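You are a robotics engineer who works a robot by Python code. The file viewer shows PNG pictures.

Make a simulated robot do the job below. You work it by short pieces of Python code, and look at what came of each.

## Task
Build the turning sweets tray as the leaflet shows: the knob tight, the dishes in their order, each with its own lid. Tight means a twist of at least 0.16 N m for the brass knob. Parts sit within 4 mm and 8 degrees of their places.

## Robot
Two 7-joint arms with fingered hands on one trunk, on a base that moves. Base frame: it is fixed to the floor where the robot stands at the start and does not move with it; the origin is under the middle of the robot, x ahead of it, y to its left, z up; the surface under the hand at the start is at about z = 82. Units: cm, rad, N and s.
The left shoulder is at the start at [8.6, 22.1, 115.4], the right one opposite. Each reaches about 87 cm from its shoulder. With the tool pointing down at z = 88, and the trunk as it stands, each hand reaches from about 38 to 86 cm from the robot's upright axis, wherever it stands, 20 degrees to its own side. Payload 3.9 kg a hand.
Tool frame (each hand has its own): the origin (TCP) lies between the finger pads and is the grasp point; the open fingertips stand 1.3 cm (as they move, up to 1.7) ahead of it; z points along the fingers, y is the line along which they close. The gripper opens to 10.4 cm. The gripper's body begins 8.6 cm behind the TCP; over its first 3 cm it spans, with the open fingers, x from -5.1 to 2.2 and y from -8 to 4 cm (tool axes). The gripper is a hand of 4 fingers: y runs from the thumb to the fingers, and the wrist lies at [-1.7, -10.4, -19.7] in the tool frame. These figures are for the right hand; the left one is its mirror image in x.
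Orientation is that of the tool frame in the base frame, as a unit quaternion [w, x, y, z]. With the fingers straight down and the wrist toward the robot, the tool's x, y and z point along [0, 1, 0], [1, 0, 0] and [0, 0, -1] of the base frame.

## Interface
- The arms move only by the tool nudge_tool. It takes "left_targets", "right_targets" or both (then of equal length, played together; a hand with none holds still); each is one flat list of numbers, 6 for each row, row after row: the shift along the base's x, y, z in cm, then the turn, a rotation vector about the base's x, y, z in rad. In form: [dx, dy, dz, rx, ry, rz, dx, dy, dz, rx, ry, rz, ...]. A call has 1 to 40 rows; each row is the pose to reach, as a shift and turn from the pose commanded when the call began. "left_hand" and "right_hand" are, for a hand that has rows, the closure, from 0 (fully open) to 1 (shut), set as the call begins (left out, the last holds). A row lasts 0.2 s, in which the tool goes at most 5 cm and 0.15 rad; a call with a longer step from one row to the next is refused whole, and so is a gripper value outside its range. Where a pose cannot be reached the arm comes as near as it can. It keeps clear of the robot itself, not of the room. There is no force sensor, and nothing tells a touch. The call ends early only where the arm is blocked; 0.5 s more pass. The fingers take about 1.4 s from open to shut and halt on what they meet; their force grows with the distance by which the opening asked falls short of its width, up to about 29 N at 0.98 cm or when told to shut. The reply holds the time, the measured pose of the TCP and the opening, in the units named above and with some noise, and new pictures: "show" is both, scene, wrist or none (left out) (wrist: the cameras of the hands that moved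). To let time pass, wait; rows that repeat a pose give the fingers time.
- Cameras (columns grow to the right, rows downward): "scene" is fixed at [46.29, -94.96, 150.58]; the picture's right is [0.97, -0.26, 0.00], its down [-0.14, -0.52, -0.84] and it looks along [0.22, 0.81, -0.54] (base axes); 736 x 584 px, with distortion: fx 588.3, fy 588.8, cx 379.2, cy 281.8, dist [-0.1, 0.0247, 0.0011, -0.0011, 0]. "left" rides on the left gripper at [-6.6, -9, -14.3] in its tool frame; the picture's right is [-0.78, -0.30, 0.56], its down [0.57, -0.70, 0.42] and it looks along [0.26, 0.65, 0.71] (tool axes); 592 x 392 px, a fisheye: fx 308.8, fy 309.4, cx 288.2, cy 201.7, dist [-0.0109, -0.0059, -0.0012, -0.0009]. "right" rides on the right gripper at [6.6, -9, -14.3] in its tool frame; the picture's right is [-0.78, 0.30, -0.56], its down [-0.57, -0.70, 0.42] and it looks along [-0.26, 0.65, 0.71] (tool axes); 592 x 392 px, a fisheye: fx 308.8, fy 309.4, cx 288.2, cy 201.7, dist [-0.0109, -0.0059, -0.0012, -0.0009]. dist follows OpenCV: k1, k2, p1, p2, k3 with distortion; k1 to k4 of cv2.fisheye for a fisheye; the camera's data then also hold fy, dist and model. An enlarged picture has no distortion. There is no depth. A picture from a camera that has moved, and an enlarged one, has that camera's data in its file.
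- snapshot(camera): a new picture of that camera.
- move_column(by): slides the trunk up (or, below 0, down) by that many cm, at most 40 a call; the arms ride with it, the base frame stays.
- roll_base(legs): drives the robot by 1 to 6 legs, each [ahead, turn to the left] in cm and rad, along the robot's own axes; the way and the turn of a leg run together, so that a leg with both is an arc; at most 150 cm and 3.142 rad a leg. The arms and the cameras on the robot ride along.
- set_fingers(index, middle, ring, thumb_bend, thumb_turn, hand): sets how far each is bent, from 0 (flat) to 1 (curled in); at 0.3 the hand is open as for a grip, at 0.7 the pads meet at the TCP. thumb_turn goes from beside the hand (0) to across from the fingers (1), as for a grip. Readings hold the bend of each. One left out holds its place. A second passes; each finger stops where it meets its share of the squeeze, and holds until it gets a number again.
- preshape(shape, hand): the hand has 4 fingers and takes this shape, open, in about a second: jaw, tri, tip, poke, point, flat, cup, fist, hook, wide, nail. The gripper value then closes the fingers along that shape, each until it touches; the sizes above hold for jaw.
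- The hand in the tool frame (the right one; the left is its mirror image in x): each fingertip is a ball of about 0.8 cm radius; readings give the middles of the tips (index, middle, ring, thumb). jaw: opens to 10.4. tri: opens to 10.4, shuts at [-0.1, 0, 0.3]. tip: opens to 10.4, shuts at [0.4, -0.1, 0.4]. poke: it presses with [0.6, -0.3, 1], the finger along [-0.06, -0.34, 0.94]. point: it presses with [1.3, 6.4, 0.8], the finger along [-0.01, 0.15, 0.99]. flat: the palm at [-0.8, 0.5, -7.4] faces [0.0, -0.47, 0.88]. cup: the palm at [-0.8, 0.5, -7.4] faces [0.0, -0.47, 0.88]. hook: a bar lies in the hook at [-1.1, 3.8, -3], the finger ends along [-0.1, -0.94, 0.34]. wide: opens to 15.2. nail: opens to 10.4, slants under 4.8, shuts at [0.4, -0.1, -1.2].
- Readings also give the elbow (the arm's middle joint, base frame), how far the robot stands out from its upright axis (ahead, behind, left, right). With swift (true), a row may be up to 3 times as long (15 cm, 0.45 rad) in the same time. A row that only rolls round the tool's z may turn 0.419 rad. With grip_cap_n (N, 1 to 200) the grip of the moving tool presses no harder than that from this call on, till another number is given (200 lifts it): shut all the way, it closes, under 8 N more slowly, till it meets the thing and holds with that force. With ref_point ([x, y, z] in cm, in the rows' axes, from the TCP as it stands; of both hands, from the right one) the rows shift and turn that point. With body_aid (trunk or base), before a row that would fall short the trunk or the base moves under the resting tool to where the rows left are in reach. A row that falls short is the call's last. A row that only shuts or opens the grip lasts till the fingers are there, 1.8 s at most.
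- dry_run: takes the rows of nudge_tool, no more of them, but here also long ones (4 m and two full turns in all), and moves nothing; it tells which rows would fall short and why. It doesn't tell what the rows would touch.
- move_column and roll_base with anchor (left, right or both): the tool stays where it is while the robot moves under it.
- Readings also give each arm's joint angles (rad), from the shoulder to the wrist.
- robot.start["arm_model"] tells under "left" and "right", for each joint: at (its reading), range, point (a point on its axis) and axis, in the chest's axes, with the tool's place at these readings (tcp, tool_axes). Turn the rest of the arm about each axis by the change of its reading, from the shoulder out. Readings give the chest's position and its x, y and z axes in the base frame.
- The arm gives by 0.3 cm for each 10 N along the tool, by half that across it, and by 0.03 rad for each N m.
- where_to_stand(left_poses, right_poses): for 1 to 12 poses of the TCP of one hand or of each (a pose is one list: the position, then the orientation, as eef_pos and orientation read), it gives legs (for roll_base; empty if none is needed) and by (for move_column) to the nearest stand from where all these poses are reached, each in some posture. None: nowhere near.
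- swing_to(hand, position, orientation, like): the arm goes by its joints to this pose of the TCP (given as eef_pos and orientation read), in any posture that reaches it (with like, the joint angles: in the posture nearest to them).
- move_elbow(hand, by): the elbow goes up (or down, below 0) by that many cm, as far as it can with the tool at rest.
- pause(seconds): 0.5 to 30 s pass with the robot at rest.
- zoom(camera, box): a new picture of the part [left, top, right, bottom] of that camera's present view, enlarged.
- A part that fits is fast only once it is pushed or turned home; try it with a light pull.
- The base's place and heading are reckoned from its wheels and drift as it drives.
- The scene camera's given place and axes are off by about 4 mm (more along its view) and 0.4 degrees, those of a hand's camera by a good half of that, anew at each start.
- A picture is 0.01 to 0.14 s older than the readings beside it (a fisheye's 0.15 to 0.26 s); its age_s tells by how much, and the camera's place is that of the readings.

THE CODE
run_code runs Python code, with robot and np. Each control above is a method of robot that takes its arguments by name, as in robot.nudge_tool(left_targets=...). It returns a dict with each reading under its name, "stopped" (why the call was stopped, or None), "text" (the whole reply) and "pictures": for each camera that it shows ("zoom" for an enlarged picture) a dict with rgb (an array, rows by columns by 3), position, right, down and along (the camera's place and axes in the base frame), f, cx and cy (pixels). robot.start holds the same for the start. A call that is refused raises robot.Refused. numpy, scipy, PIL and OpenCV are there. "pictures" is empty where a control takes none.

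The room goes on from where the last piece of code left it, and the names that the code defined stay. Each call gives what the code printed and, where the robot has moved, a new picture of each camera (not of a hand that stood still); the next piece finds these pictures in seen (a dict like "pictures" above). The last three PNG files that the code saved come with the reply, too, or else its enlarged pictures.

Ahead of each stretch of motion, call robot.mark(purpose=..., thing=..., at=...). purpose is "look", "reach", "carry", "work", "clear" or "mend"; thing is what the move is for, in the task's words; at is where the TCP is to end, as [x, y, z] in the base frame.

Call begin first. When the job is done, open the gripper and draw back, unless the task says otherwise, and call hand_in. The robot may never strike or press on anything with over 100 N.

Request:
begin()

```text
The code runs in /workdir/runs/start0.
time: 0.0
left_eef_pos: [53.25, 13.97, 107.62]
left_orientation: [0.0, 0.708, 0.706, 0.0]
left_width: 10.35
left_shape: jaw
left_bend: [0.3, 0.3, 0.3, 0.3, 0.98]
left_fingertips: [[-1.22, 5.87, 0.24], [1.12, 5.97, 0.39], [3.47, 5.93, 0.0], [-0.02, -6.02, 0.05]]
left_joint angles: [0.867, 0.899, -0.471, 2.265, 0.885, -1.869, 1.07]
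left_elbow: [29.2, 40.68, 106.21]
right_eef_pos: [51.9, -31.34, 115.38]
right_orientation: [0.0, 0.708, 0.707, 0.0]
right_width: 10.36
right_shape: jaw
right_bend: [0.3, 0.3, 0.3, 0.3, 0.98]
right_fingertips: [[1.19, 5.79, 0.34], [-1.1, 6.0, 0.37], [-3.55, 5.87, -0.03], [-0.09, -6.0, 0.09]]
right_joint angles: [0.616, 1.567, -0.049, 2.164, 1.461, -1.525, 0.768]
right_elbow: [15.49, -50.35, 117.93]
trunk travel left (down, up): [-60.0, 34.0]
robot x, y, heading: [0.26, -0.48, -0.002]
stands out: [60.9, 23.5, 48.4, 57.1]
chest position: [0.06, -0.14, 114.78]
chest axes: [[1.0, 0.0, -0.0002], [0.0, 1.0, 0.0001], [0.0002, -0.0001, 1.0]]
at 0 s; pictures: scene, right, left
```

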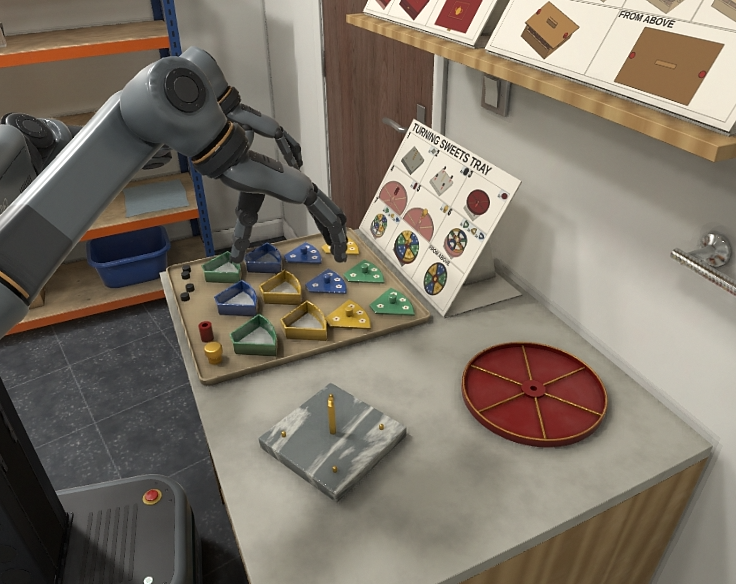

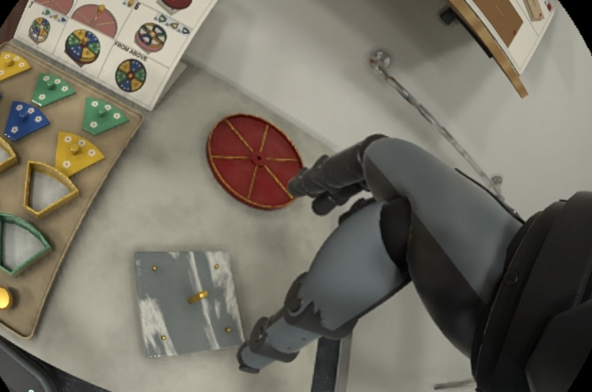

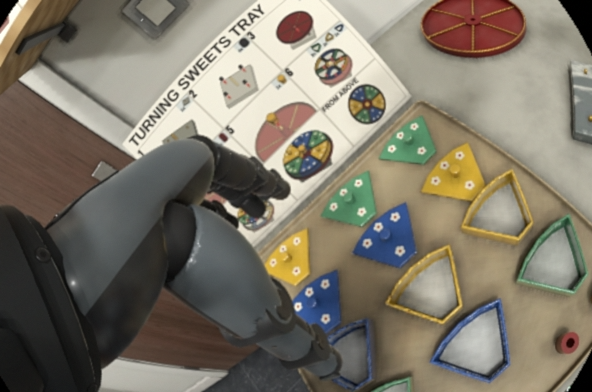

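```python
from PIL import Image
import os, json
print(os.getcwd())
print(robot.start.keys())
def save(p,name):
    Image.fromarray(p['rgb']).save(name)
def zoom(cam,box,name):
    r=robot.zoom(camera=cam,box=box)
    p=r['pictures']['zoom']
    save(p,name)
    print(name,p['rgb'].shape,{k:v for k,v in p.items() if k!='rgb'})
    return p
z1=zoom('scene',[355,110,530,320],'z1.png')
z2=zoom('left',[120,0,420,260],'z2.png')
z3=zoom('scene',[160,220,440,390],'z3.png')
```

```text
/workdir/runs/start0
dict_keys(['stopped', 'text', 'time', 'left_eef_pos', 'left_orientation', 'left_width', 'left_shape', 'left_bend', 'left_fingertips', 'left_joint angles', 'left_elbow', 'right_eef_pos', 'right_orientation', 'right_width', 'right_shape', 'right_bend', 'right_fingertips', 'right_joint angles', 'right_elbow', 'trunk travel left (down, up)', 'robot x, y, heading', 'stands out', 'chest position', 'chest axes', 'pictures', 'arm_model'])
z1.png (582, 736, 3) {'position': array([ 46.29, -94.96, 150.58]), 'right': array([ 0.966 , -0.2586,  0.    ]), 'down': array([-0.1389, -0.5188, -0.8435]), 'along': array([ 0.2181,  0.8148, -0.5371]), 'f': 1608.4, 'cx': 191.5, 'cy': 477.3, 'age_s': 0.05}
z2.png (592, 592, 3) {'position': array([ 44.15,   7.51, 121.91]), 'right': array([-0.2971, -0.7762, -0.5561]), 'down': array([-0.7014,  0.5726, -0.4246]), 'along': array([ 0.648 ,  0.2638, -0.7145]), 'f': 457.7, 'cx': 340.5, 'cy': 450.8, 'age_s': 0.256}
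z3.png (582, 736, 3) {'position': array([ 46.29, -94.96, 150.58]), 'right': array([ 0.966 , -0.2586,  0.    ]), 'down': array([-0.1389, -0.5188, -0.8435]), 'along': array([ 0.2181,  0.8148, -0.5371]), 'f': 1526.6, 'cx': 577.4, 'cy': 230.1, 'age_s': 0.05}
at 0 s; pictures: z1.png, z2.png, z3.png
```

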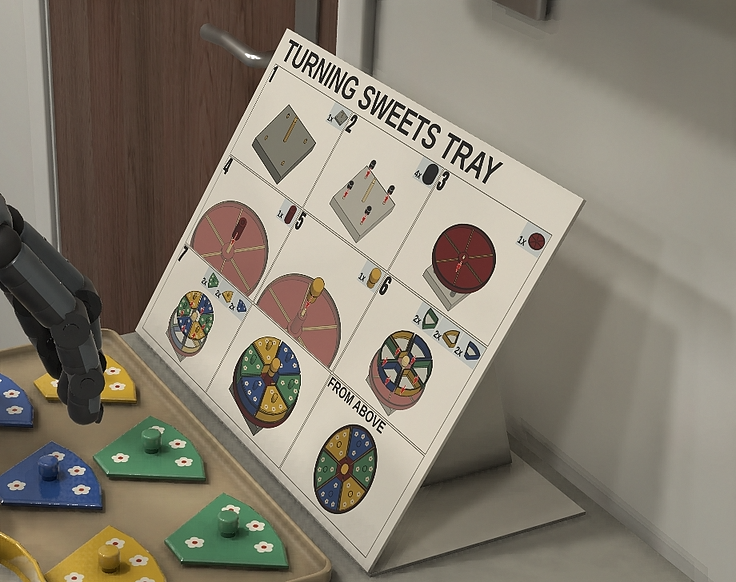

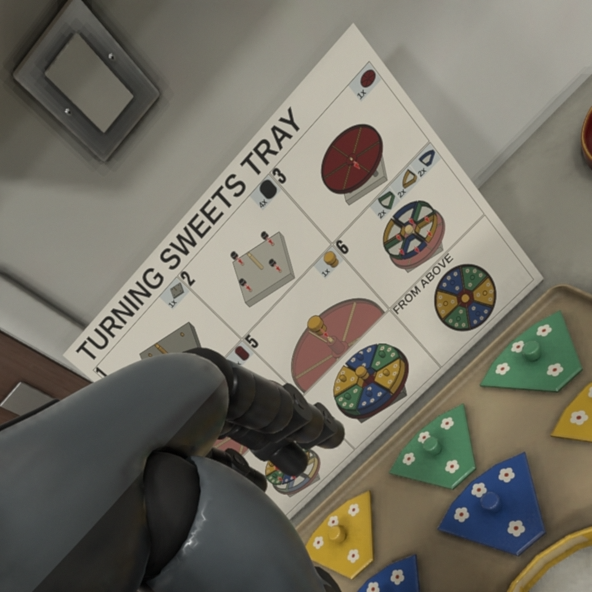

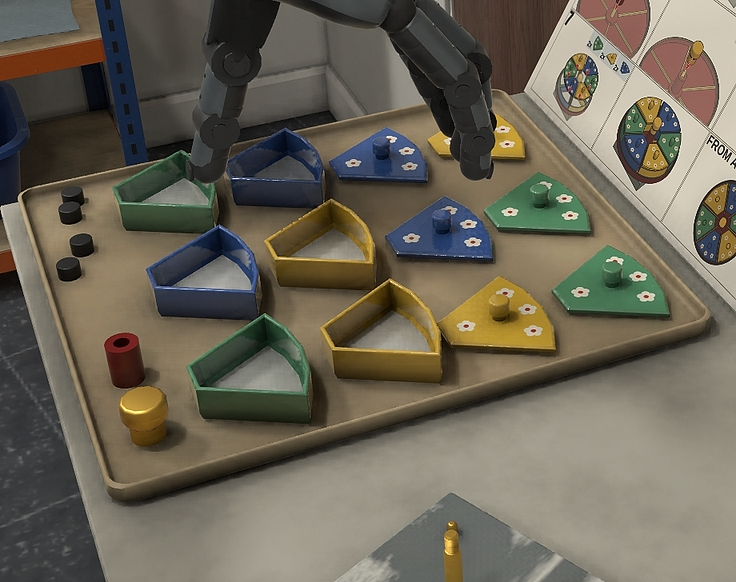

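```python
z1=zoom('scene',[385,135,465,205],'z1.png')
z2=zoom('scene',[365,175,445,245],'z2.png')
z3=zoom('scene',[430,175,510,265],'z3.png')
```

```text
z1.png (582, 736, 3) {'position': array([ 46.29, -94.96, 150.58]), 'right': array([ 0.966 , -0.2586,  0.    ]), 'down': array([-0.1389, -0.5188, -0.8435]), 'along': array([ 0.2181,  0.8148, -0.5371]), 'f': 4815.3, 'cx': -10.6, 'cy': 1211.8, 'age_s': 0.05}
z2.png (582, 736, 3) {'position': array([ 46.29, -94.96, 150.58]), 'right': array([ 0.966 , -0.2586,  0.    ]), 'down': array([-0.1389, -0.5188, -0.8435]), 'along': array([ 0.2181,  0.8148, -0.5371]), 'f': 4863.7, 'cx': 153.2, 'cy': 886.7, 'age_s': 0.05}
z3.png (582, 736, 3) {'position': array([ 46.29, -94.96, 150.58]), 'right': array([ 0.966 , -0.2586,  0.    ]), 'down': array([-0.1389, -0.5188, -0.8435]), 'along': array([ 0.2181,  0.8148, -0.5371]), 'f': 3769.7, 'cx': -218.2, 'cy': 690.1, 'age_s': 0.05}
at 0 s; pictures: z1.png, z2.png, z3.png
```

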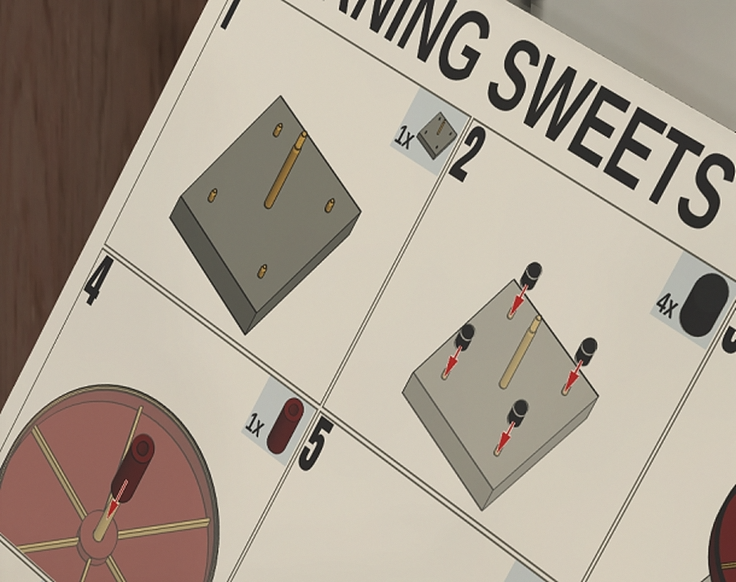

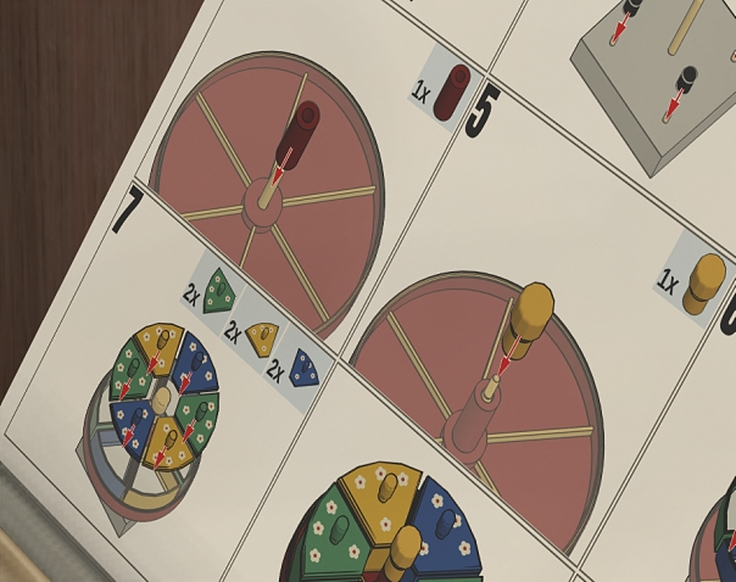

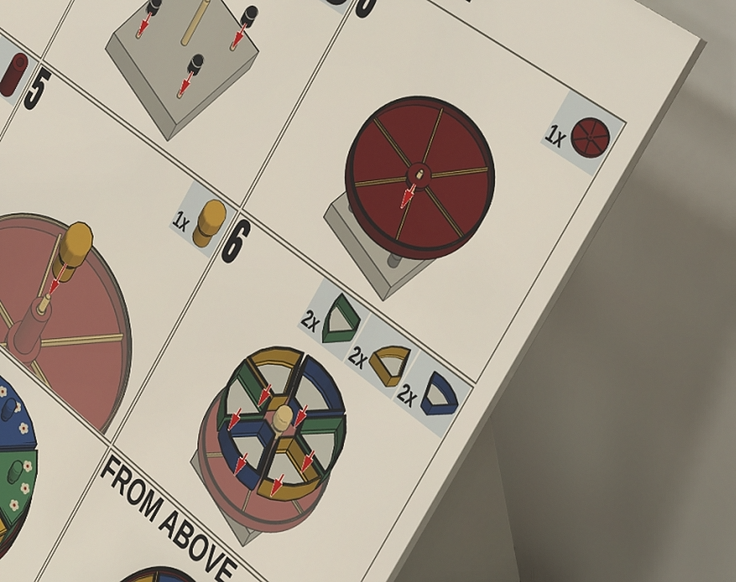

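```python
z1=zoom('scene',[385,222,470,305],'z1.png')
z2=zoom('left',[310,20,400,130],'z2.png')
z3=zoom('right',[50,10,180,110],'z3.png')
```

```text
z1.png (582, 736, 3) {'position': array([ 46.29, -94.96, 150.58]), 'right': array([ 0.966 , -0.2586,  0.    ]), 'down': array([-0.1389, -0.5188, -0.8435]), 'along': array([ 0.2181,  0.8148, -0.5371]), 'f': 4118.6, 'cx': 28.4, 'cy': 420.0, 'age_s': 0.05}
z2.png (592, 592, 3) {'position': array([ 44.15,   7.51, 121.91]), 'right': array([-0.2971, -0.7762, -0.5561]), 'down': array([-0.7014,  0.5726, -0.4246]), 'along': array([ 0.648 ,  0.2638, -0.7145]), 'f': 1252.5, 'cx': -23.1, 'cy': 887.8, 'age_s': 0.256}
z3.png (592, 592, 3) {'position': array([ 42.79, -24.85, 129.78]), 'right': array([ 0.2962, -0.7755,  0.5575]), 'down': array([-0.7018, -0.5726, -0.4238]), 'along': array([ 0.6479, -0.2657, -0.7139]), 'f': 688.3, 'cx': 852.3, 'cy': 748.3, 'age_s': 0.214}
at 0 s; pictures: z1.png, z2.png, z3.png
```

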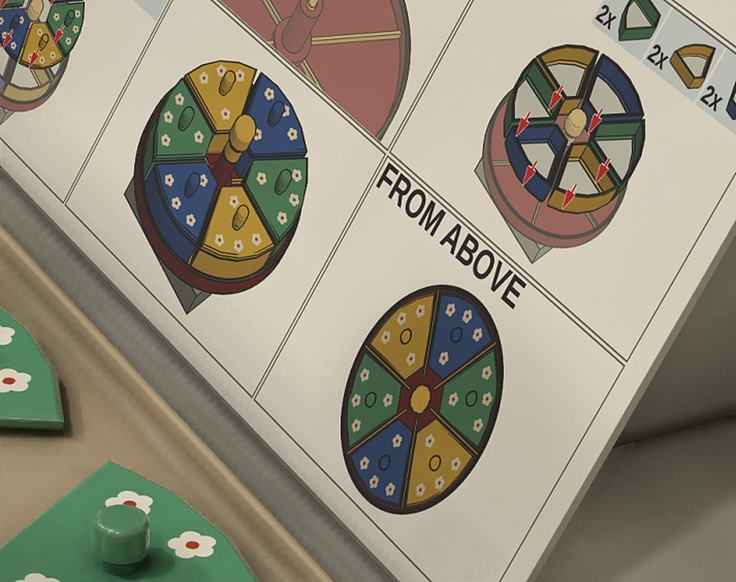

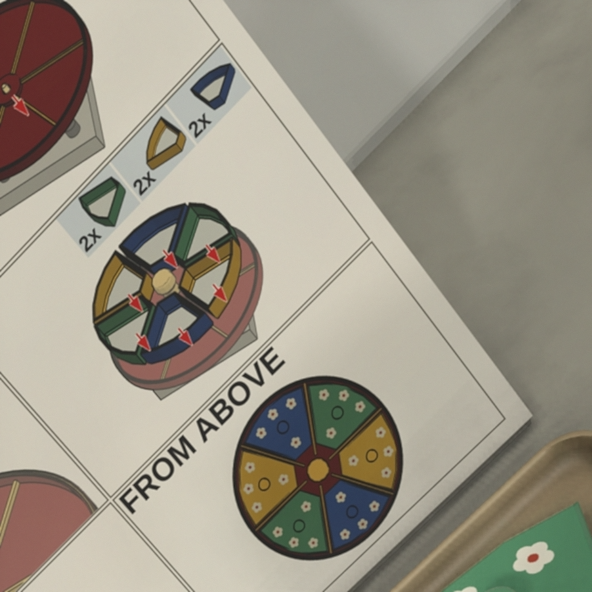

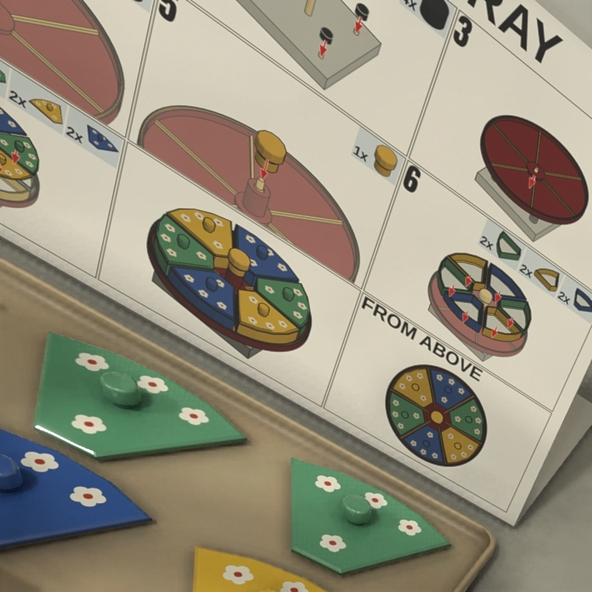

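```python
zb=zoom('scene',[255,375,415,505],'z1.png')
zt=zoom('scene',[455,330,615,455],'z2.png')
zs=zoom('scene',[160,255,280,375],'z3.png')
```

```text
z1.png (582, 736, 3) {'position': array([ 46.29, -94.96, 150.58]), 'right': array([ 0.966 , -0.2586,  0.    ]), 'down': array([-0.1389, -0.5188, -0.8435]), 'along': array([ 0.2181,  0.8148, -0.5371]), 'f': 2569.0, 'cx': 564.1, 'cy': -407.8, 'age_s': 0.05}
z2.png (582, 736, 3) {'position': array([ 46.29, -94.96, 150.58]), 'right': array([ 0.966 , -0.2586,  0.    ]), 'down': array([-0.1389, -0.5188, -0.8435]), 'along': array([ 0.2181,  0.8148, -0.5371]), 'f': 2610.7, 'cx': -337.5, 'cy': -209.2, 'age_s': 0.05}
z3.png (582, 736, 3) {'position': array([ 46.29, -94.96, 150.58]), 'right': array([ 0.966 , -0.2586,  0.    ]), 'down': array([-0.1389, -0.5188, -0.8435]), 'along': array([ 0.2181,  0.8148, -0.5371]), 'f': 2815.6, 'cx': 1138.1, 'cy': 130.4, 'age_s': 0.05}
at 0 s; pictures: z1.png, z2.png, z3.png
```

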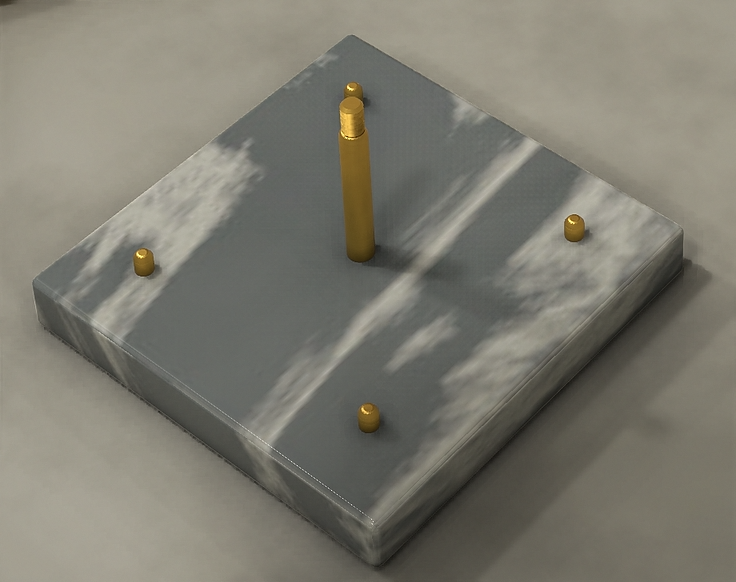

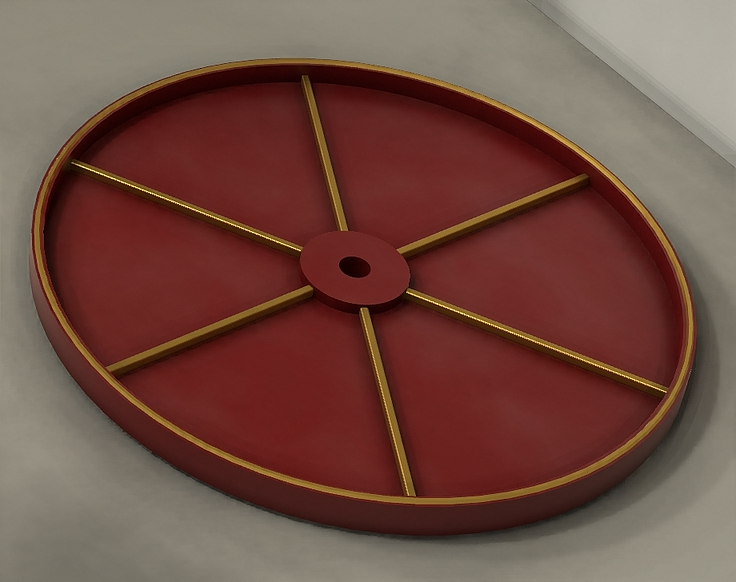

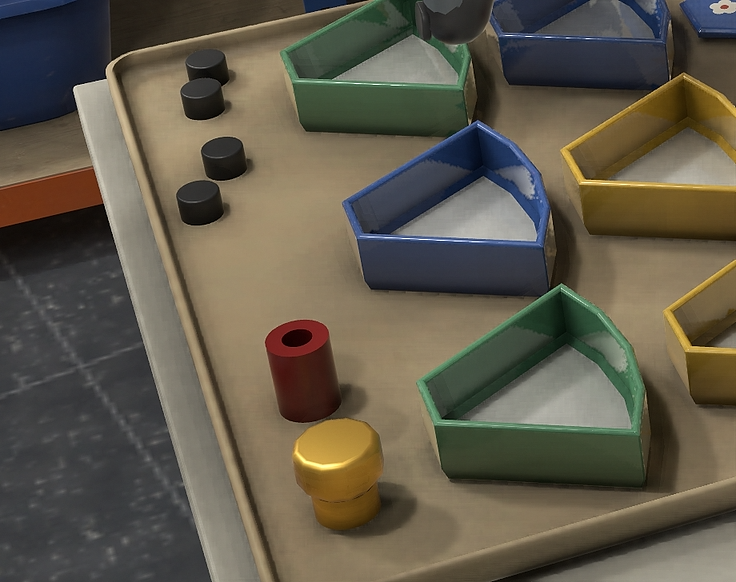

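```python
zbr=zoom('right',[125,240,255,370],'z1.png')
ztr=zoom('right',[195,100,315,220],'z2.png')
zl=zoom('left',[400,180,592,392],'z3.png')
print(json.dumps(robot.start['arm_model'],default=lambda a:np.round(a,3).tolist()))
```

```text
z1.png (592, 592, 3) {'position': array([ 42.79, -24.85, 129.78]), 'right': array([ 0.2962, -0.7755,  0.5575]), 'down': array([-0.7018, -0.5726, -0.4238]), 'along': array([ 0.6479, -0.2657, -0.7139]), 'f': 1050.8, 'cx': 704.5, 'cy': -131.7, 'age_s': 0.214}
z2.png (592, 592, 3) {'position': array([ 42.79, -24.85, 129.78]), 'right': array([ 0.2962, -0.7755,  0.5575]), 'down': array([-0.7018, -0.5726, -0.4238]), 'along': array([ 0.6479, -0.2657, -0.7139]), 'f': 1427.9, 'cx': 462.9, 'cy': 504.4, 'age_s': 0.214}
z3.png (592, 592, 3) {'position': array([ 44.15,   7.51, 121.91]), 'right': array([-0.2971, -0.7762, -0.5561]), 'down': array([-0.7014,  0.5726, -0.4246]), 'along': array([ 0.648 ,  0.2638, -0.7145]), 'f': 262.3, 'cx': 29.2, 'cy': 29.2, 'age_s': 0.256}
{"left": {"at": [0.86743, 0.89902, -0.47194, 2.26596, 0.88506, -1.86995, 1.06989], "range": [[-1.15192, 2.96706], [-0.40143, 2.56563], [-2.56563, 2.56563], [0.03491, 2.51327], [-2.86234, 2.86234], [-2.00713, 2.00713], [-3.00197, 3.00197]], "point": [[6.98, 15.36, 0.01], [8.55, 22.1, 0.7], [14.01, 28.14, -2.28], [29.06, 40.72, -8.1], [34.04, 32.2, -2.58], [42.73, 15.73, 12.53], [46.04, 15.73, 8.13]], "axis": [[0.0001, -0.9554, -0.2955], [0.6466, -0.2253, 0.7287], [-0.6299, -0.6965, 0.3436], [0.0891, -0.5043, -0.8589], [-0.189, 0.8381, -0.5117], [-0.7004, -0.4803, -0.528], [-0.602, 0.0001, 0.7985]], "slides": [false, false, false, false, false, false, false], "tcp": [53.18, 14.05, -7.13], "tool_axes": [[0.0, 1.0, -0.0001], [1.0, 0.0, 0.0002], [0.0002, -0.0001, -1.0]]}, "right": {"at": [0.61558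, 1.56661, -0.04817, 2.16438, 1.46102, -1.52577, 0.76777], "range": [[-1.15192, 2.96706], [-0.40143, 2.56563], [-2.56563, 2.56563], [0.03491, 2.51327], [-2.86234, 2.86234], [-2.00713, 2.00713], [-3.00197, 3.00197]], "point": [[6.98, -15.35, 0.01], [8.17, -22.19, 0.37], [9.67, -30.72, 0.79], [15.68, -50.12, 3.29], [24.06, -44.69, 8.59], [41.41, -33.04, 20.35], [44.72, -33.04, 15.96]], "axis": [[-0.0001, -0.9553, 0.2956], [-0.8163, -0.1707, -0.5518], [0.173, -0.9837, 0.0484], [-0.5112, -0.0476, 0.8582], [0.6012, 0.6938, 0.3966], [0.5545, -0.7195, 0.418], [0.6019, -0.0001, -0.7986]], "slides": [false, false, false, false, false, false, false], "tcp": [51.86, -31.36, 0.7], "tool_axes": [[0.0001, 1.0, 0.0], [1.0, -0.0001, 0.0001], [0.0001, 0.0, -1.0]]}}
at 0 s; pictures: z1.png, z2.png, z3.png
```

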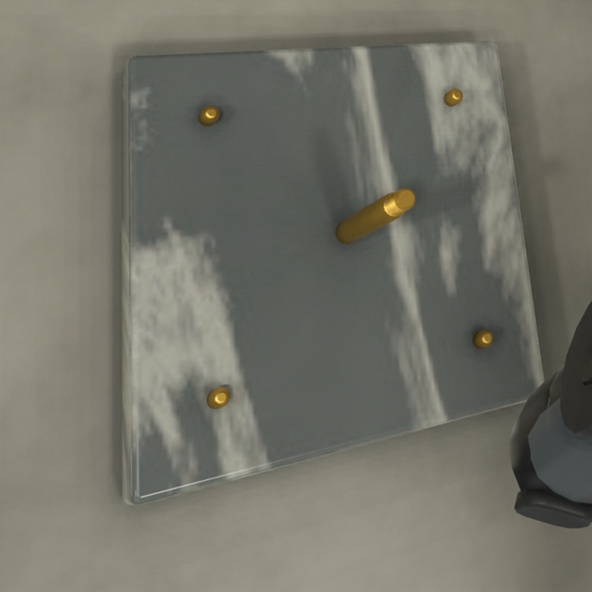

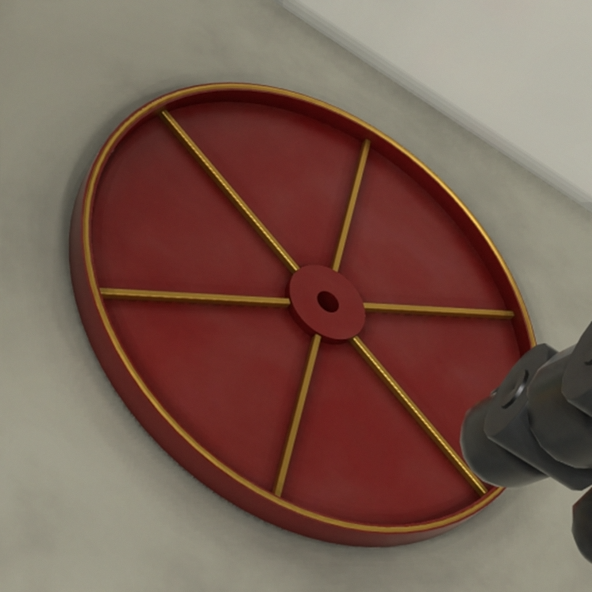

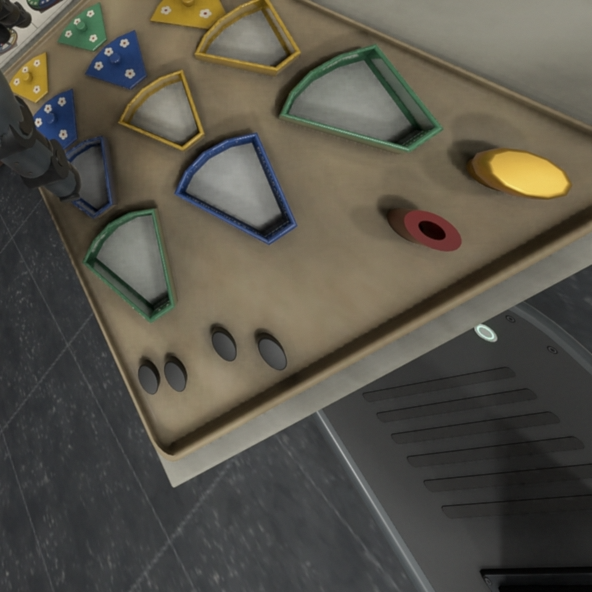

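```python
import cv2
from scipy.spatial.transform import Rotation as Rot
from scipy.optimize import least_squares
np.set_printoptions(precision=3,suppress=True,linewidth=150)
def camR(p):
    R=np.array([p['right'],p['down'],p['along']],float).T
    u,s,vt=np.linalg.svd(R); return u@vt
def ray(p,u,v):
    d=camR(p)@np.array([(u-p['cx'])/p['f'],(v-p['cy'])/p['f'],1.0])
    return np.array(p['position'],float),d/np.linalg.norm(d)
def proj(p,X):
    X=np.asarray(X,float)
    q=(X-np.array(p['position']))@camR(p)
    return np.stack([p['cx']+p['f']*q[...,0]/q[...,2],p['cy']+p['f']*q[...,1]/q[...,2]],-1)
def onz(p,u,v,z):
    o,d=ray(p,u,v); return o+d*(z-o[2])/d[2]
def tri(*obs):
    A=np.zeros((3,3));b=np.zeros(3);rs=[]
    for p,u,v in obs:
        o,d=ray(p,u,v);M=np.eye(3)-np.outer(d,d);A+=M;b+=M@o;rs.append((o,M))
    X=np.linalg.solve(A,b)
    return X,[round(float(np.linalg.norm(M@(X-o))),3) for o,M in rs]
for n,a,b in [('pegN',(353,86),(210,113)),('pegE',(574,218),(456,96)),('pegS',(369,408),(486,338)),('pegW',(143,253),(220,397)),('post',(351,104),(405,199)),
  ('cN',(352,35),(130,58)),('cE',(683,226),(495,42)),('cW',(34,282),(137,498))]:
    print(n,tri((zb,*a),(zbr,*b)))
print('hole',tri((zt,354,267),(ztr,328,301)))
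print('sleeve',tri((zs,297,338),(zl,432,230)))
print('knob',tri((zs,337,443),(zl,523,173)))
for a,b in [((199,191),(272,351)),((223,146),(224,343)),((201,87),(176,374)),((206,57),(149,377))]:
    print('cap',tri((zs,*a),(zl,*b)))
print(robot.start['pictures']['left'].keys())
print({k:v for k,v in robot.start['pictures']['left'].items() if k!='rgb'})
```

```text
pegN (array([ 56.877, -26.276,  85.422]), [0.148, 0.148])
pegE (array([ 62.853, -34.617,  85.436]), [0.07, 0.07])
pegS (array([ 54.573, -40.592,  85.274]), [0.118, 0.118])
pegW (array([ 48.554, -32.239,  85.271]), [0.183, 0.183])
post (array([ 55.689, -33.429,  91.444]), [0.149, 0.149])
cN (array([ 57.501, -22.601,  84.508]), [0.135, 0.135])
cE (array([ 66.566, -35.227,  84.655]), [0.056, 0.056])
cW (array([ 44.944, -31.676,  84.312]), [0.261, 0.261])
hole (array([ 89.591, -32.056,  83.879]), [0.007, 0.007])
sleeve (array([37.489, -1.959, 85.305]), [0.012, 0.012])
knob (array([38.752, -8.773, 85.155]), [0.054, 0.054])
cap (array([33.336, 12.993, 83.213]), [0.035, 0.035])
cap (array([34.357, 16.314, 83.279]), [0.067, 0.067])
cap (array([33.351, 21.718, 83.28 ]), [0.061, 0.061])
cap (array([33.551, 24.378, 83.3  ]), [0.067, 0.067])
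dict_keys(['position', 'right', 'down', 'along', 'f', 'cx', 'cy', 'fy', 'dist', 'model', 'age_s', 'rgb'])
{'position': array([ 44.15,   7.51, 121.91]), 'right': array([-0.297, -0.776, -0.556]), 'down': array([-0.701,  0.573, -0.425]), 'along': array([ 0.648,  0.264, -0.715]), 'f': 308.8, 'cx': 288.2, 'cy': 201.7, 'fy': 309.4, 'dist': array([-0.011, -0.006, -0.001, -0.001]), 'model': 'fisheye', 'age_s': 0.256}
at 0 s; pictures: none, as the robot has not moved
```

```python
za=zoom('scene',[0,300,360,584],'z1.png')
zc=zoom('scene',[380,300,736,584],'z2.png')
S0=robot.start['pictures']['scene']
def rayfull(p,u,v):
    K=np.array([[p['f'],0,p['cx']],[0,p.get('fy',p['f']),p['cy']],[0,0,1]])
    pt=np.array([[[u,v]]],float)
    if p.get('model')=='fisheye': q=cv2.fisheye.undistortPoints(pt,K,np.array(p['dist'],float))
    else: q=cv2.undistortPoints(pt,K,np.array(p['dist'],float))
    d=camR(p)@np.array([q[0,0,0],q[0,0,1],1]); return np.array(p['position'],float),d/np.linalg.norm(d)
_ray0=ray
def ray(p,u,v):
    if p.get('dist') is not None and np.any(p['dist']): return rayfull(p,u,v)
    return _ray0(p,u,v)
for uv in [(160,272),(200,420),(245,583),(712,446),(430,583),(540,298)]:
    print(uv,onz(S0,*uv,82))
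print('led',tri((S0,148,580),(zl,486,332)))
Q=[0,0.7071,0.7071,0]
for P in [[89.6,-32,84],[78,-32,84],[55,-33,86],[33.4,13,83.3]]:
    print(P,robot.where_to_stand(right_poses=[P+Q])['text'])
```

```text
z1.png (582, 736, 3) {'position': array([ 46.29, -94.96, 150.58]), 'right': array([ 0.966, -0.259,  0.   ]), 'down': array([-0.139, -0.519, -0.844]), 'along': array([ 0.218,  0.815, -0.537]), 'f': 1129.4, 'cx': 772.8, 'cy': -33.9, 'age_s': 0.05}
z2.png (582, 736, 3) {'position': array([ 46.29, -94.96, 150.58]), 'right': array([ 0.966, -0.259,  0.   ]), 'down': array([-0.139, -0.519, -0.844]), 'along': array([ 0.218,  0.815, -0.537]), 'f': 1133.7, 'cx': 1.3, 'cy': -35.1, 'age_s': 0.05}
(160, 272) [27.396 25.9   82.   ]
(200, 420) [ 35.786 -23.252  82.   ]
(245, 583) [ 40.592 -52.852  82.   ]
(712, 446) [111.849 -50.021  82.   ]
(430, 583) [ 62.473 -58.576  82.   ]
(540, 298) [105.094  -5.727  82.   ]
led (array([ 14.014, -11.628,  24.519]), [0.284, 0.284])
[89.6, -32, 84] legs: [[0.0, -1.326], [30.92, 0.0], [0.0, 1.85]]
by: -10.0
[78, -32, 84] legs: [[0.0, -0.785], [10.61, 0.0], [0.0, 1.047]]
by: 0.0
[55, -33, 86] legs: []
by: 0.0
[33.4, 13, 83.3] legs: []
by: 0.0
at 0 s; pictures: scene, z1.png, z2.png
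```

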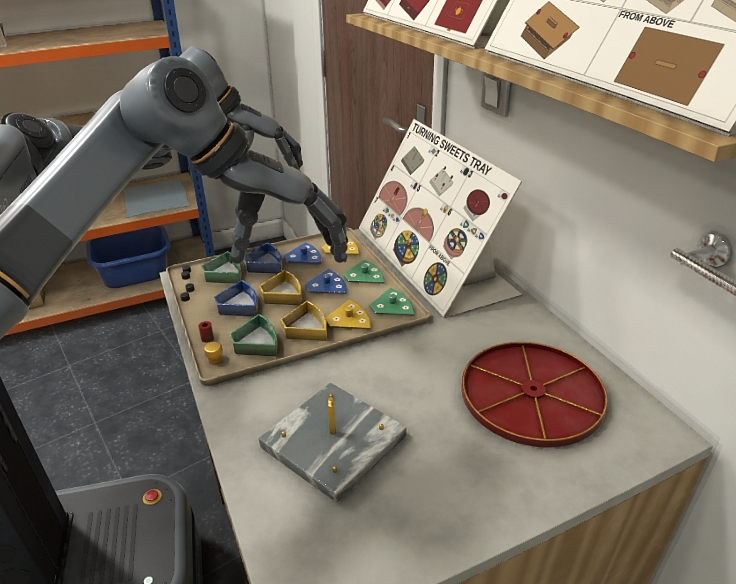

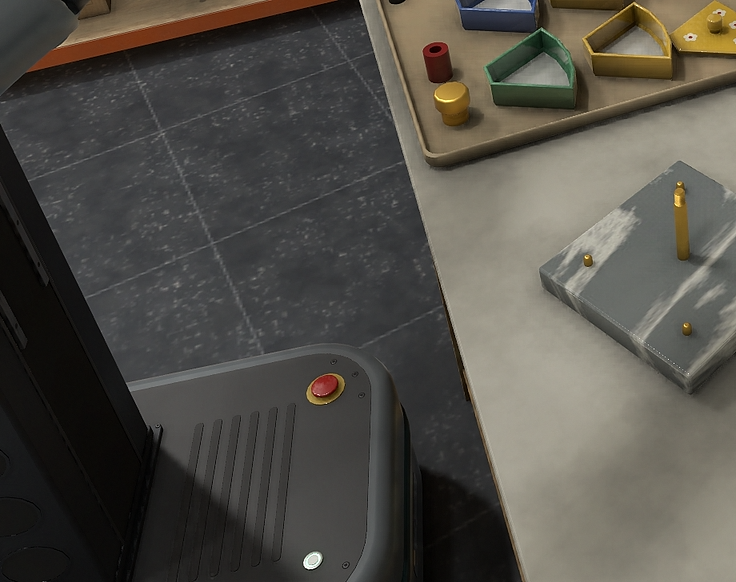

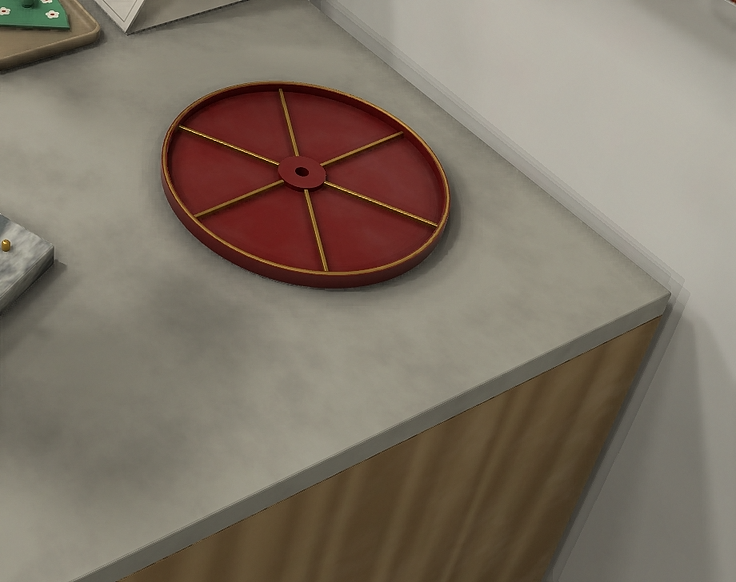

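```python
zd1=zoom('scene',[195,235,335,365],'z1.png')
zd2=zoom('scene',[280,230,420,340],'z2.png')
zd3=zoom('left',[250,110,592,392],'z3.png')
for uv in [(390,375),(395,500),(330,345),(130,385),(420,520)]:
    print(uv,onz(za,*uv,24.5))
R0=robot.start['pictures']['right'];L0=robot.start['pictures']['left']
print('shelf',tri((S0,715,148),(R0,521,97)))
print('rail',tri((S0,715,250),(R0,380,60)))
```

```text
z1.png (582, 736, 3) {'position': array([ 46.29, -94.96, 150.58]), 'right': array([ 0.966, -0.259,  0.   ]), 'down': array([-0.139, -0.519, -0.844]), 'along': array([ 0.218,  0.815, -0.537]), 'f': 2612.3, 'cx': 879.3, 'cy': 209.7, 'age_s': 0.05}
z2.png (582, 736, 3) {'position': array([ 46.29, -94.96, 150.58]), 'right': array([ 0.966, -0.259,  0.   ]), 'down': array([-0.139, -0.519, -0.844]), 'along': array([ 0.218,  0.815, -0.537]), 'f': 3084.8, 'cx': 521.5, 'cy': 274.4, 'age_s': 0.05}
z3.png (592, 592, 3) {'position': array([ 44.15,   7.51, 121.91]), 'right': array([-0.297, -0.776, -0.556]), 'down': array([-0.701,  0.573, -0.425]), 'along': array([ 0.648,  0.264, -0.715]), 'f': 223.5, 'cx': 112.4, 'cy': 112.4, 'age_s': 0.256}
(390, 375) [22.408 11.985 24.5  ]
(395, 500) [23.296 -6.574 24.5  ]
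(330, 345) [14.433 19.138 24.5  ]
(130, 385) [-10.551  19.195  24.5  ]
(420, 520) [26.166 -9.94  24.5  ]
shelf (array([ 89.687, -53.826, 132.034]), [0.793, 0.793])
rail (array([110.842, -38.97 , 110.753]), [0.149, 0.149])
at 0 s; pictures: z1.png, z2.png, z3.png
```

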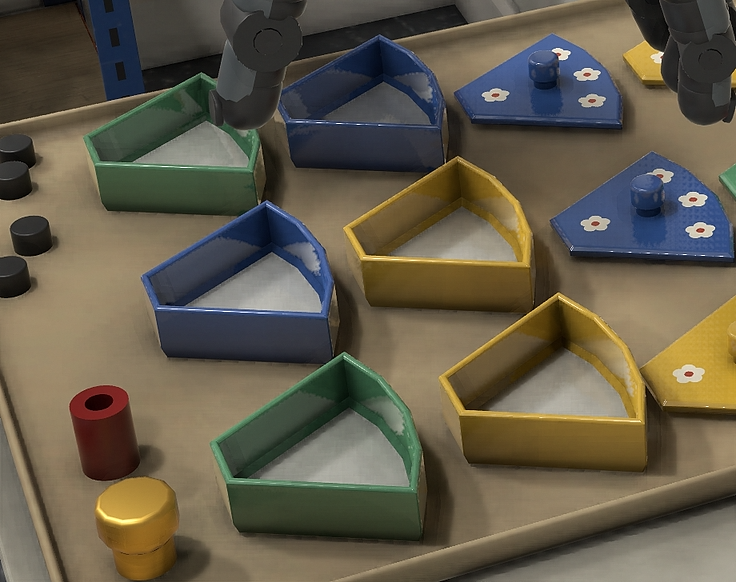

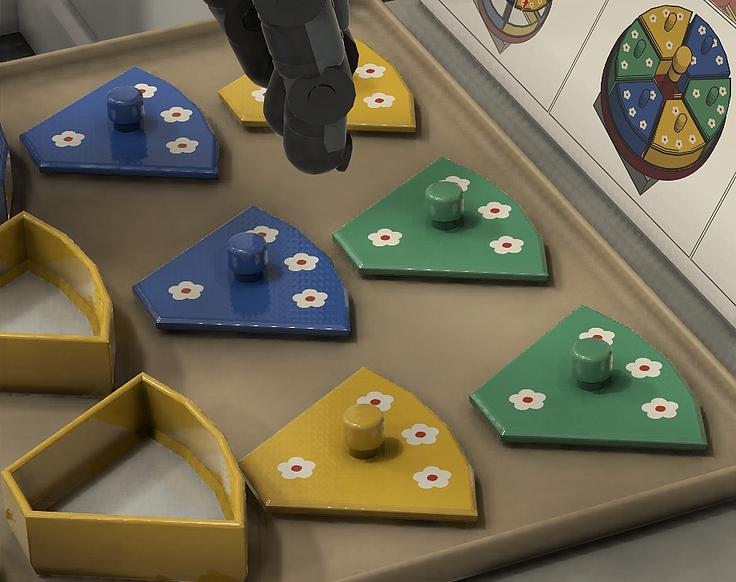

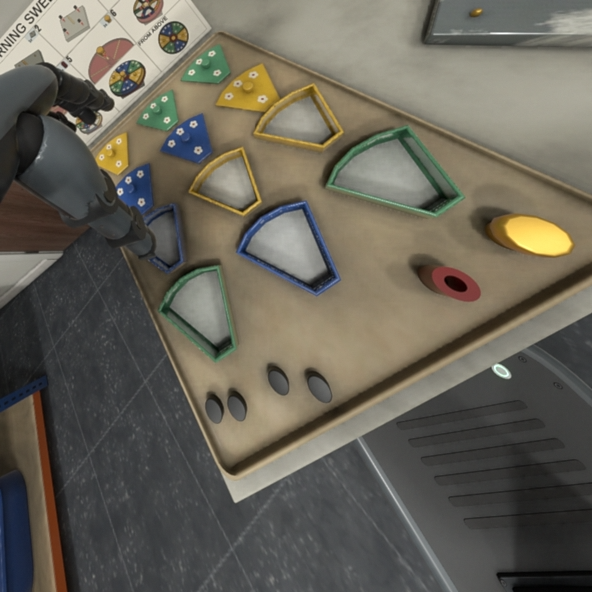

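```python
zd4=zoom('left',[340,105,540,255],'z1.png')
zd5=zoom('left',[370,195,592,392],'z2.png')
zd6=zoom('left',[255,190,420,392],'z3.png')
```

```text
z1.png (592, 592, 3) {'position': array([ 44.15,   7.51, 121.91]), 'right': array([-0.297, -0.776, -0.556]), 'down': array([-0.701,  0.573, -0.425]), 'along': array([ 0.648,  0.264, -0.715]), 'f': 609.8, 'cx': -103.7, 'cy': 358.3, 'age_s': 0.256}
z2.png (592, 592, 3) {'position': array([ 44.15,   7.51, 121.91]), 'right': array([-0.297, -0.776, -0.556]), 'down': array([-0.701,  0.573, -0.425]), 'along': array([ 0.648,  0.264, -0.715]), 'f': 271.7, 'cx': 9.2, 'cy': 9.2, 'age_s': 0.256}
z3.png (592, 592, 3) {'position': array([ 44.15,   7.51, 121.91]), 'right': array([-0.297, -0.776, -0.556]), 'down': array([-0.701,  0.573, -0.425]), 'along': array([ 0.648,  0.264, -0.715]), 'f': 728.0, 'cx': 146.0, 'cy': 29.1, 'age_s': 0.256}
at 0 s; pictures: z1.png, z2.png, z3.png
```

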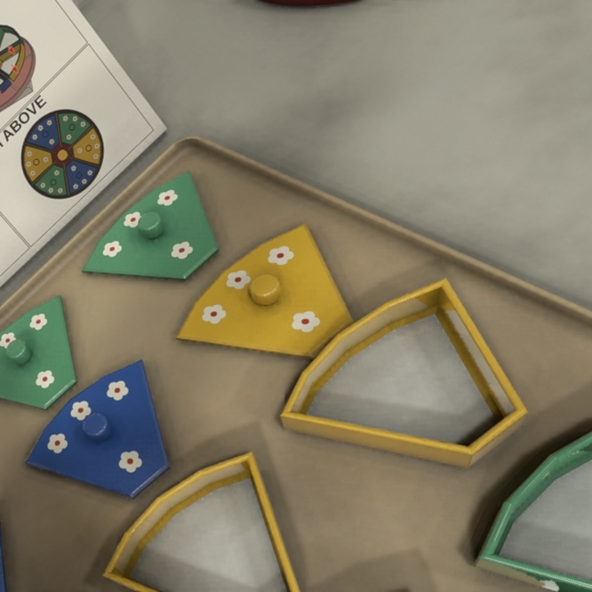

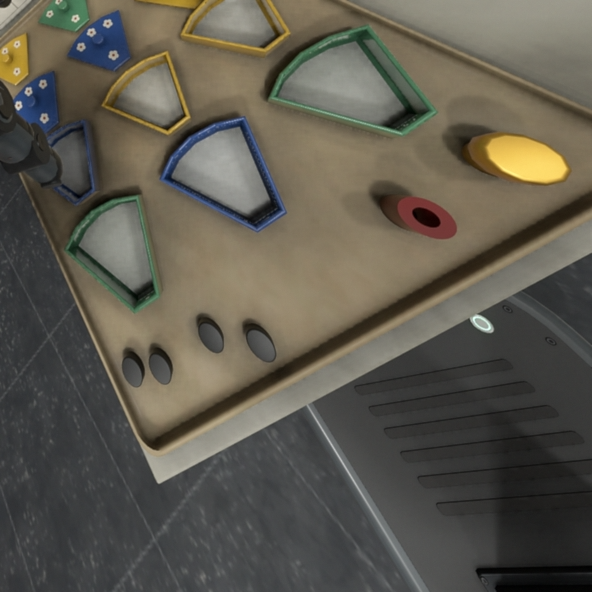

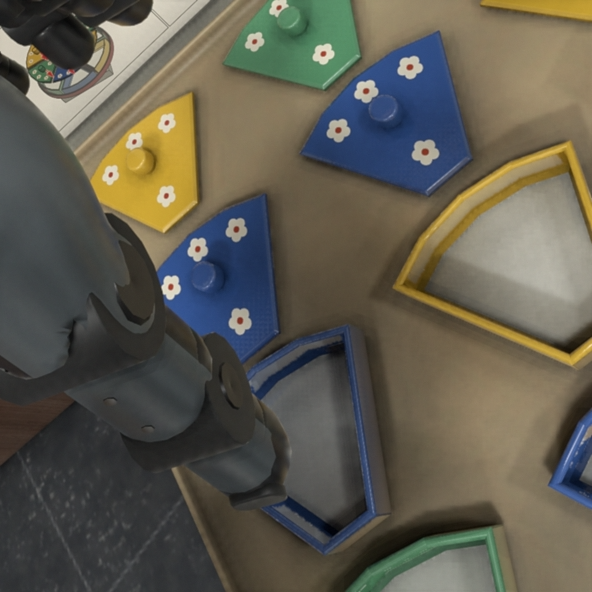

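```python
T=lambda n,*o: print(n,*tri(*o))
# yellow dish near (Y1)
T('Y1 oR',(zd1,645,420),(zd4,446,280));T('Y1 oL',(zd1,559,294),(zd4,281,417));T('Y1 iR',(zd1,460,414),(zd4,527,412));T('Y1 iL',(zd1,440,377),(zd4,471,455))
T('lidG1 knob',(zd2,593,349),(zd4,150,222));T('lidY1 knob',(zd2,364,415),(zd4,265,290));T('lidB1 knob',(zd2,247,242),(zd6,384,109))
T('lidG2 knob',(zd2,445,191),(zd6,290,19));T('lidB2 knob',(zd2,125,95),(zd6,205,276))
T('G1 fl',(zd2,527,400),(zd4,182,250));T('G1 fl',(zd2,660,408),(zd4,167,198));T('G1 fl',(zd2,644,368),(zd4,133,219))
T('Y1 fl',(zd2,296,468),(zd4,305,321));T('Y1 fl',(zd2,432,477),(zd4,281,256))
T('B2 fl',(zd2,68,139),(zd6,239,321));T('B2 fl',(zd2,182,146),(zd6,236,229))
T('Y2 fl',(zd2,380,100),(zd6,167,122))
print('Y2 knob',onz(zd6,139,159,84.4))
for n,pts in dict(G1=[(417,488),(345,353),(229,483),(211,442)],B1=[(331,314),(268,201),(157,309),(141,277)],Y2=[(530,266),(458,157),(361,258),(345,227)],G2=[(255,170),(203,73),(98,165),(84,137)],B2=[(442,127),(379,36),(289,121),(277,98)]).items():
    print(n,[onz(zd1,*p,85.2).round(2) for p in pts])
print('bottom Y1',onz(zd1,645,470,82.2),onz(zd1,466,464,82.2))
```

```text
Y1 oR [59.221 -8.691 84.986] [0.111, 0.111]
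Y1 oL [57.367  1.781 84.78 ] [0.023, 0.023]
Y1 iR [51.954 -6.117 84.896] [0.023, 0.023]
Y1 iL [51.467 -3.192 84.828] [0.026, 0.026]
lidG1 knob [74.263 -0.709 84.498] [0.132, 0.132]
lidY1 knob [64.803 -2.573 84.382] [0.172, 0.172]
lidB1 knob [62.957 10.404 84.561] [0.033, 0.033]
lidG2 knob [71.615 12.208 84.528] [0.093, 0.093]
lidB2 knob [60.098 23.838 84.566] [0.007, 0.007]
G1 fl [71.578 -1.202 83.013] [0.036, 0.036]
G1 fl [76.304 -3.074 83.016] [0.073, 0.073]
G1 fl [76.519 -0.334 83.046] [0.045, 0.045]
Y1 fl [62.188 -3.179 82.985] [0.001, 0.001]
Y1 fl [66.865 -5.093 82.992] [0.068, 0.068]
B2 fl [57.487 23.575 82.916] [0.075, 0.075]
B2 fl [62.187 21.551 82.991] [0.066, 0.066]
Y2 fl [71.339 23.061 83.106] [0.003, 0.003]
Y2 knob [69.272 25.358 84.4  ]
G1 [array([ 49.67, -10.98,  85.2 ]), array([47.74, -0.9 , 85.2 ]), array([42.43, -8.71, 85.2 ]), array([41.87, -5.79, 85.2 ])]
B1 [array([47.41,  2.22, 85.2 ]), array([45.38, 12.37, 85.2 ]), array([40.06,  4.59, 85.2 ]), array([39.45,  7.36, 85.2 ])]
Y2 [array([56.41,  3.73, 85.2 ]), array([54.48, 14.03, 85.2 ]), array([49.12,  6.36, 85.2 ]), array([48.65,  9.16, 85.2 ])]
G2 [array([44.96, 15.34, 85.2 ]), array([43.01, 25.59, 85.2 ]), array([37.73, 17.75, 85.2 ]), array([37.11, 20.62, 85.2 ])]
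B2 [array([54.08, 17.07, 85.2 ]), array([52.05, 27.21, 85.2 ]), array([46.88, 19.59, 85.2 ]), array([46.46, 22.04, 85.2 ])]
bottom Y1 [59.24  -8.397 82.2  ] [52.007 -6.038 82.2  ]
at 0 s; pictures: none, as the robot has not moved
```

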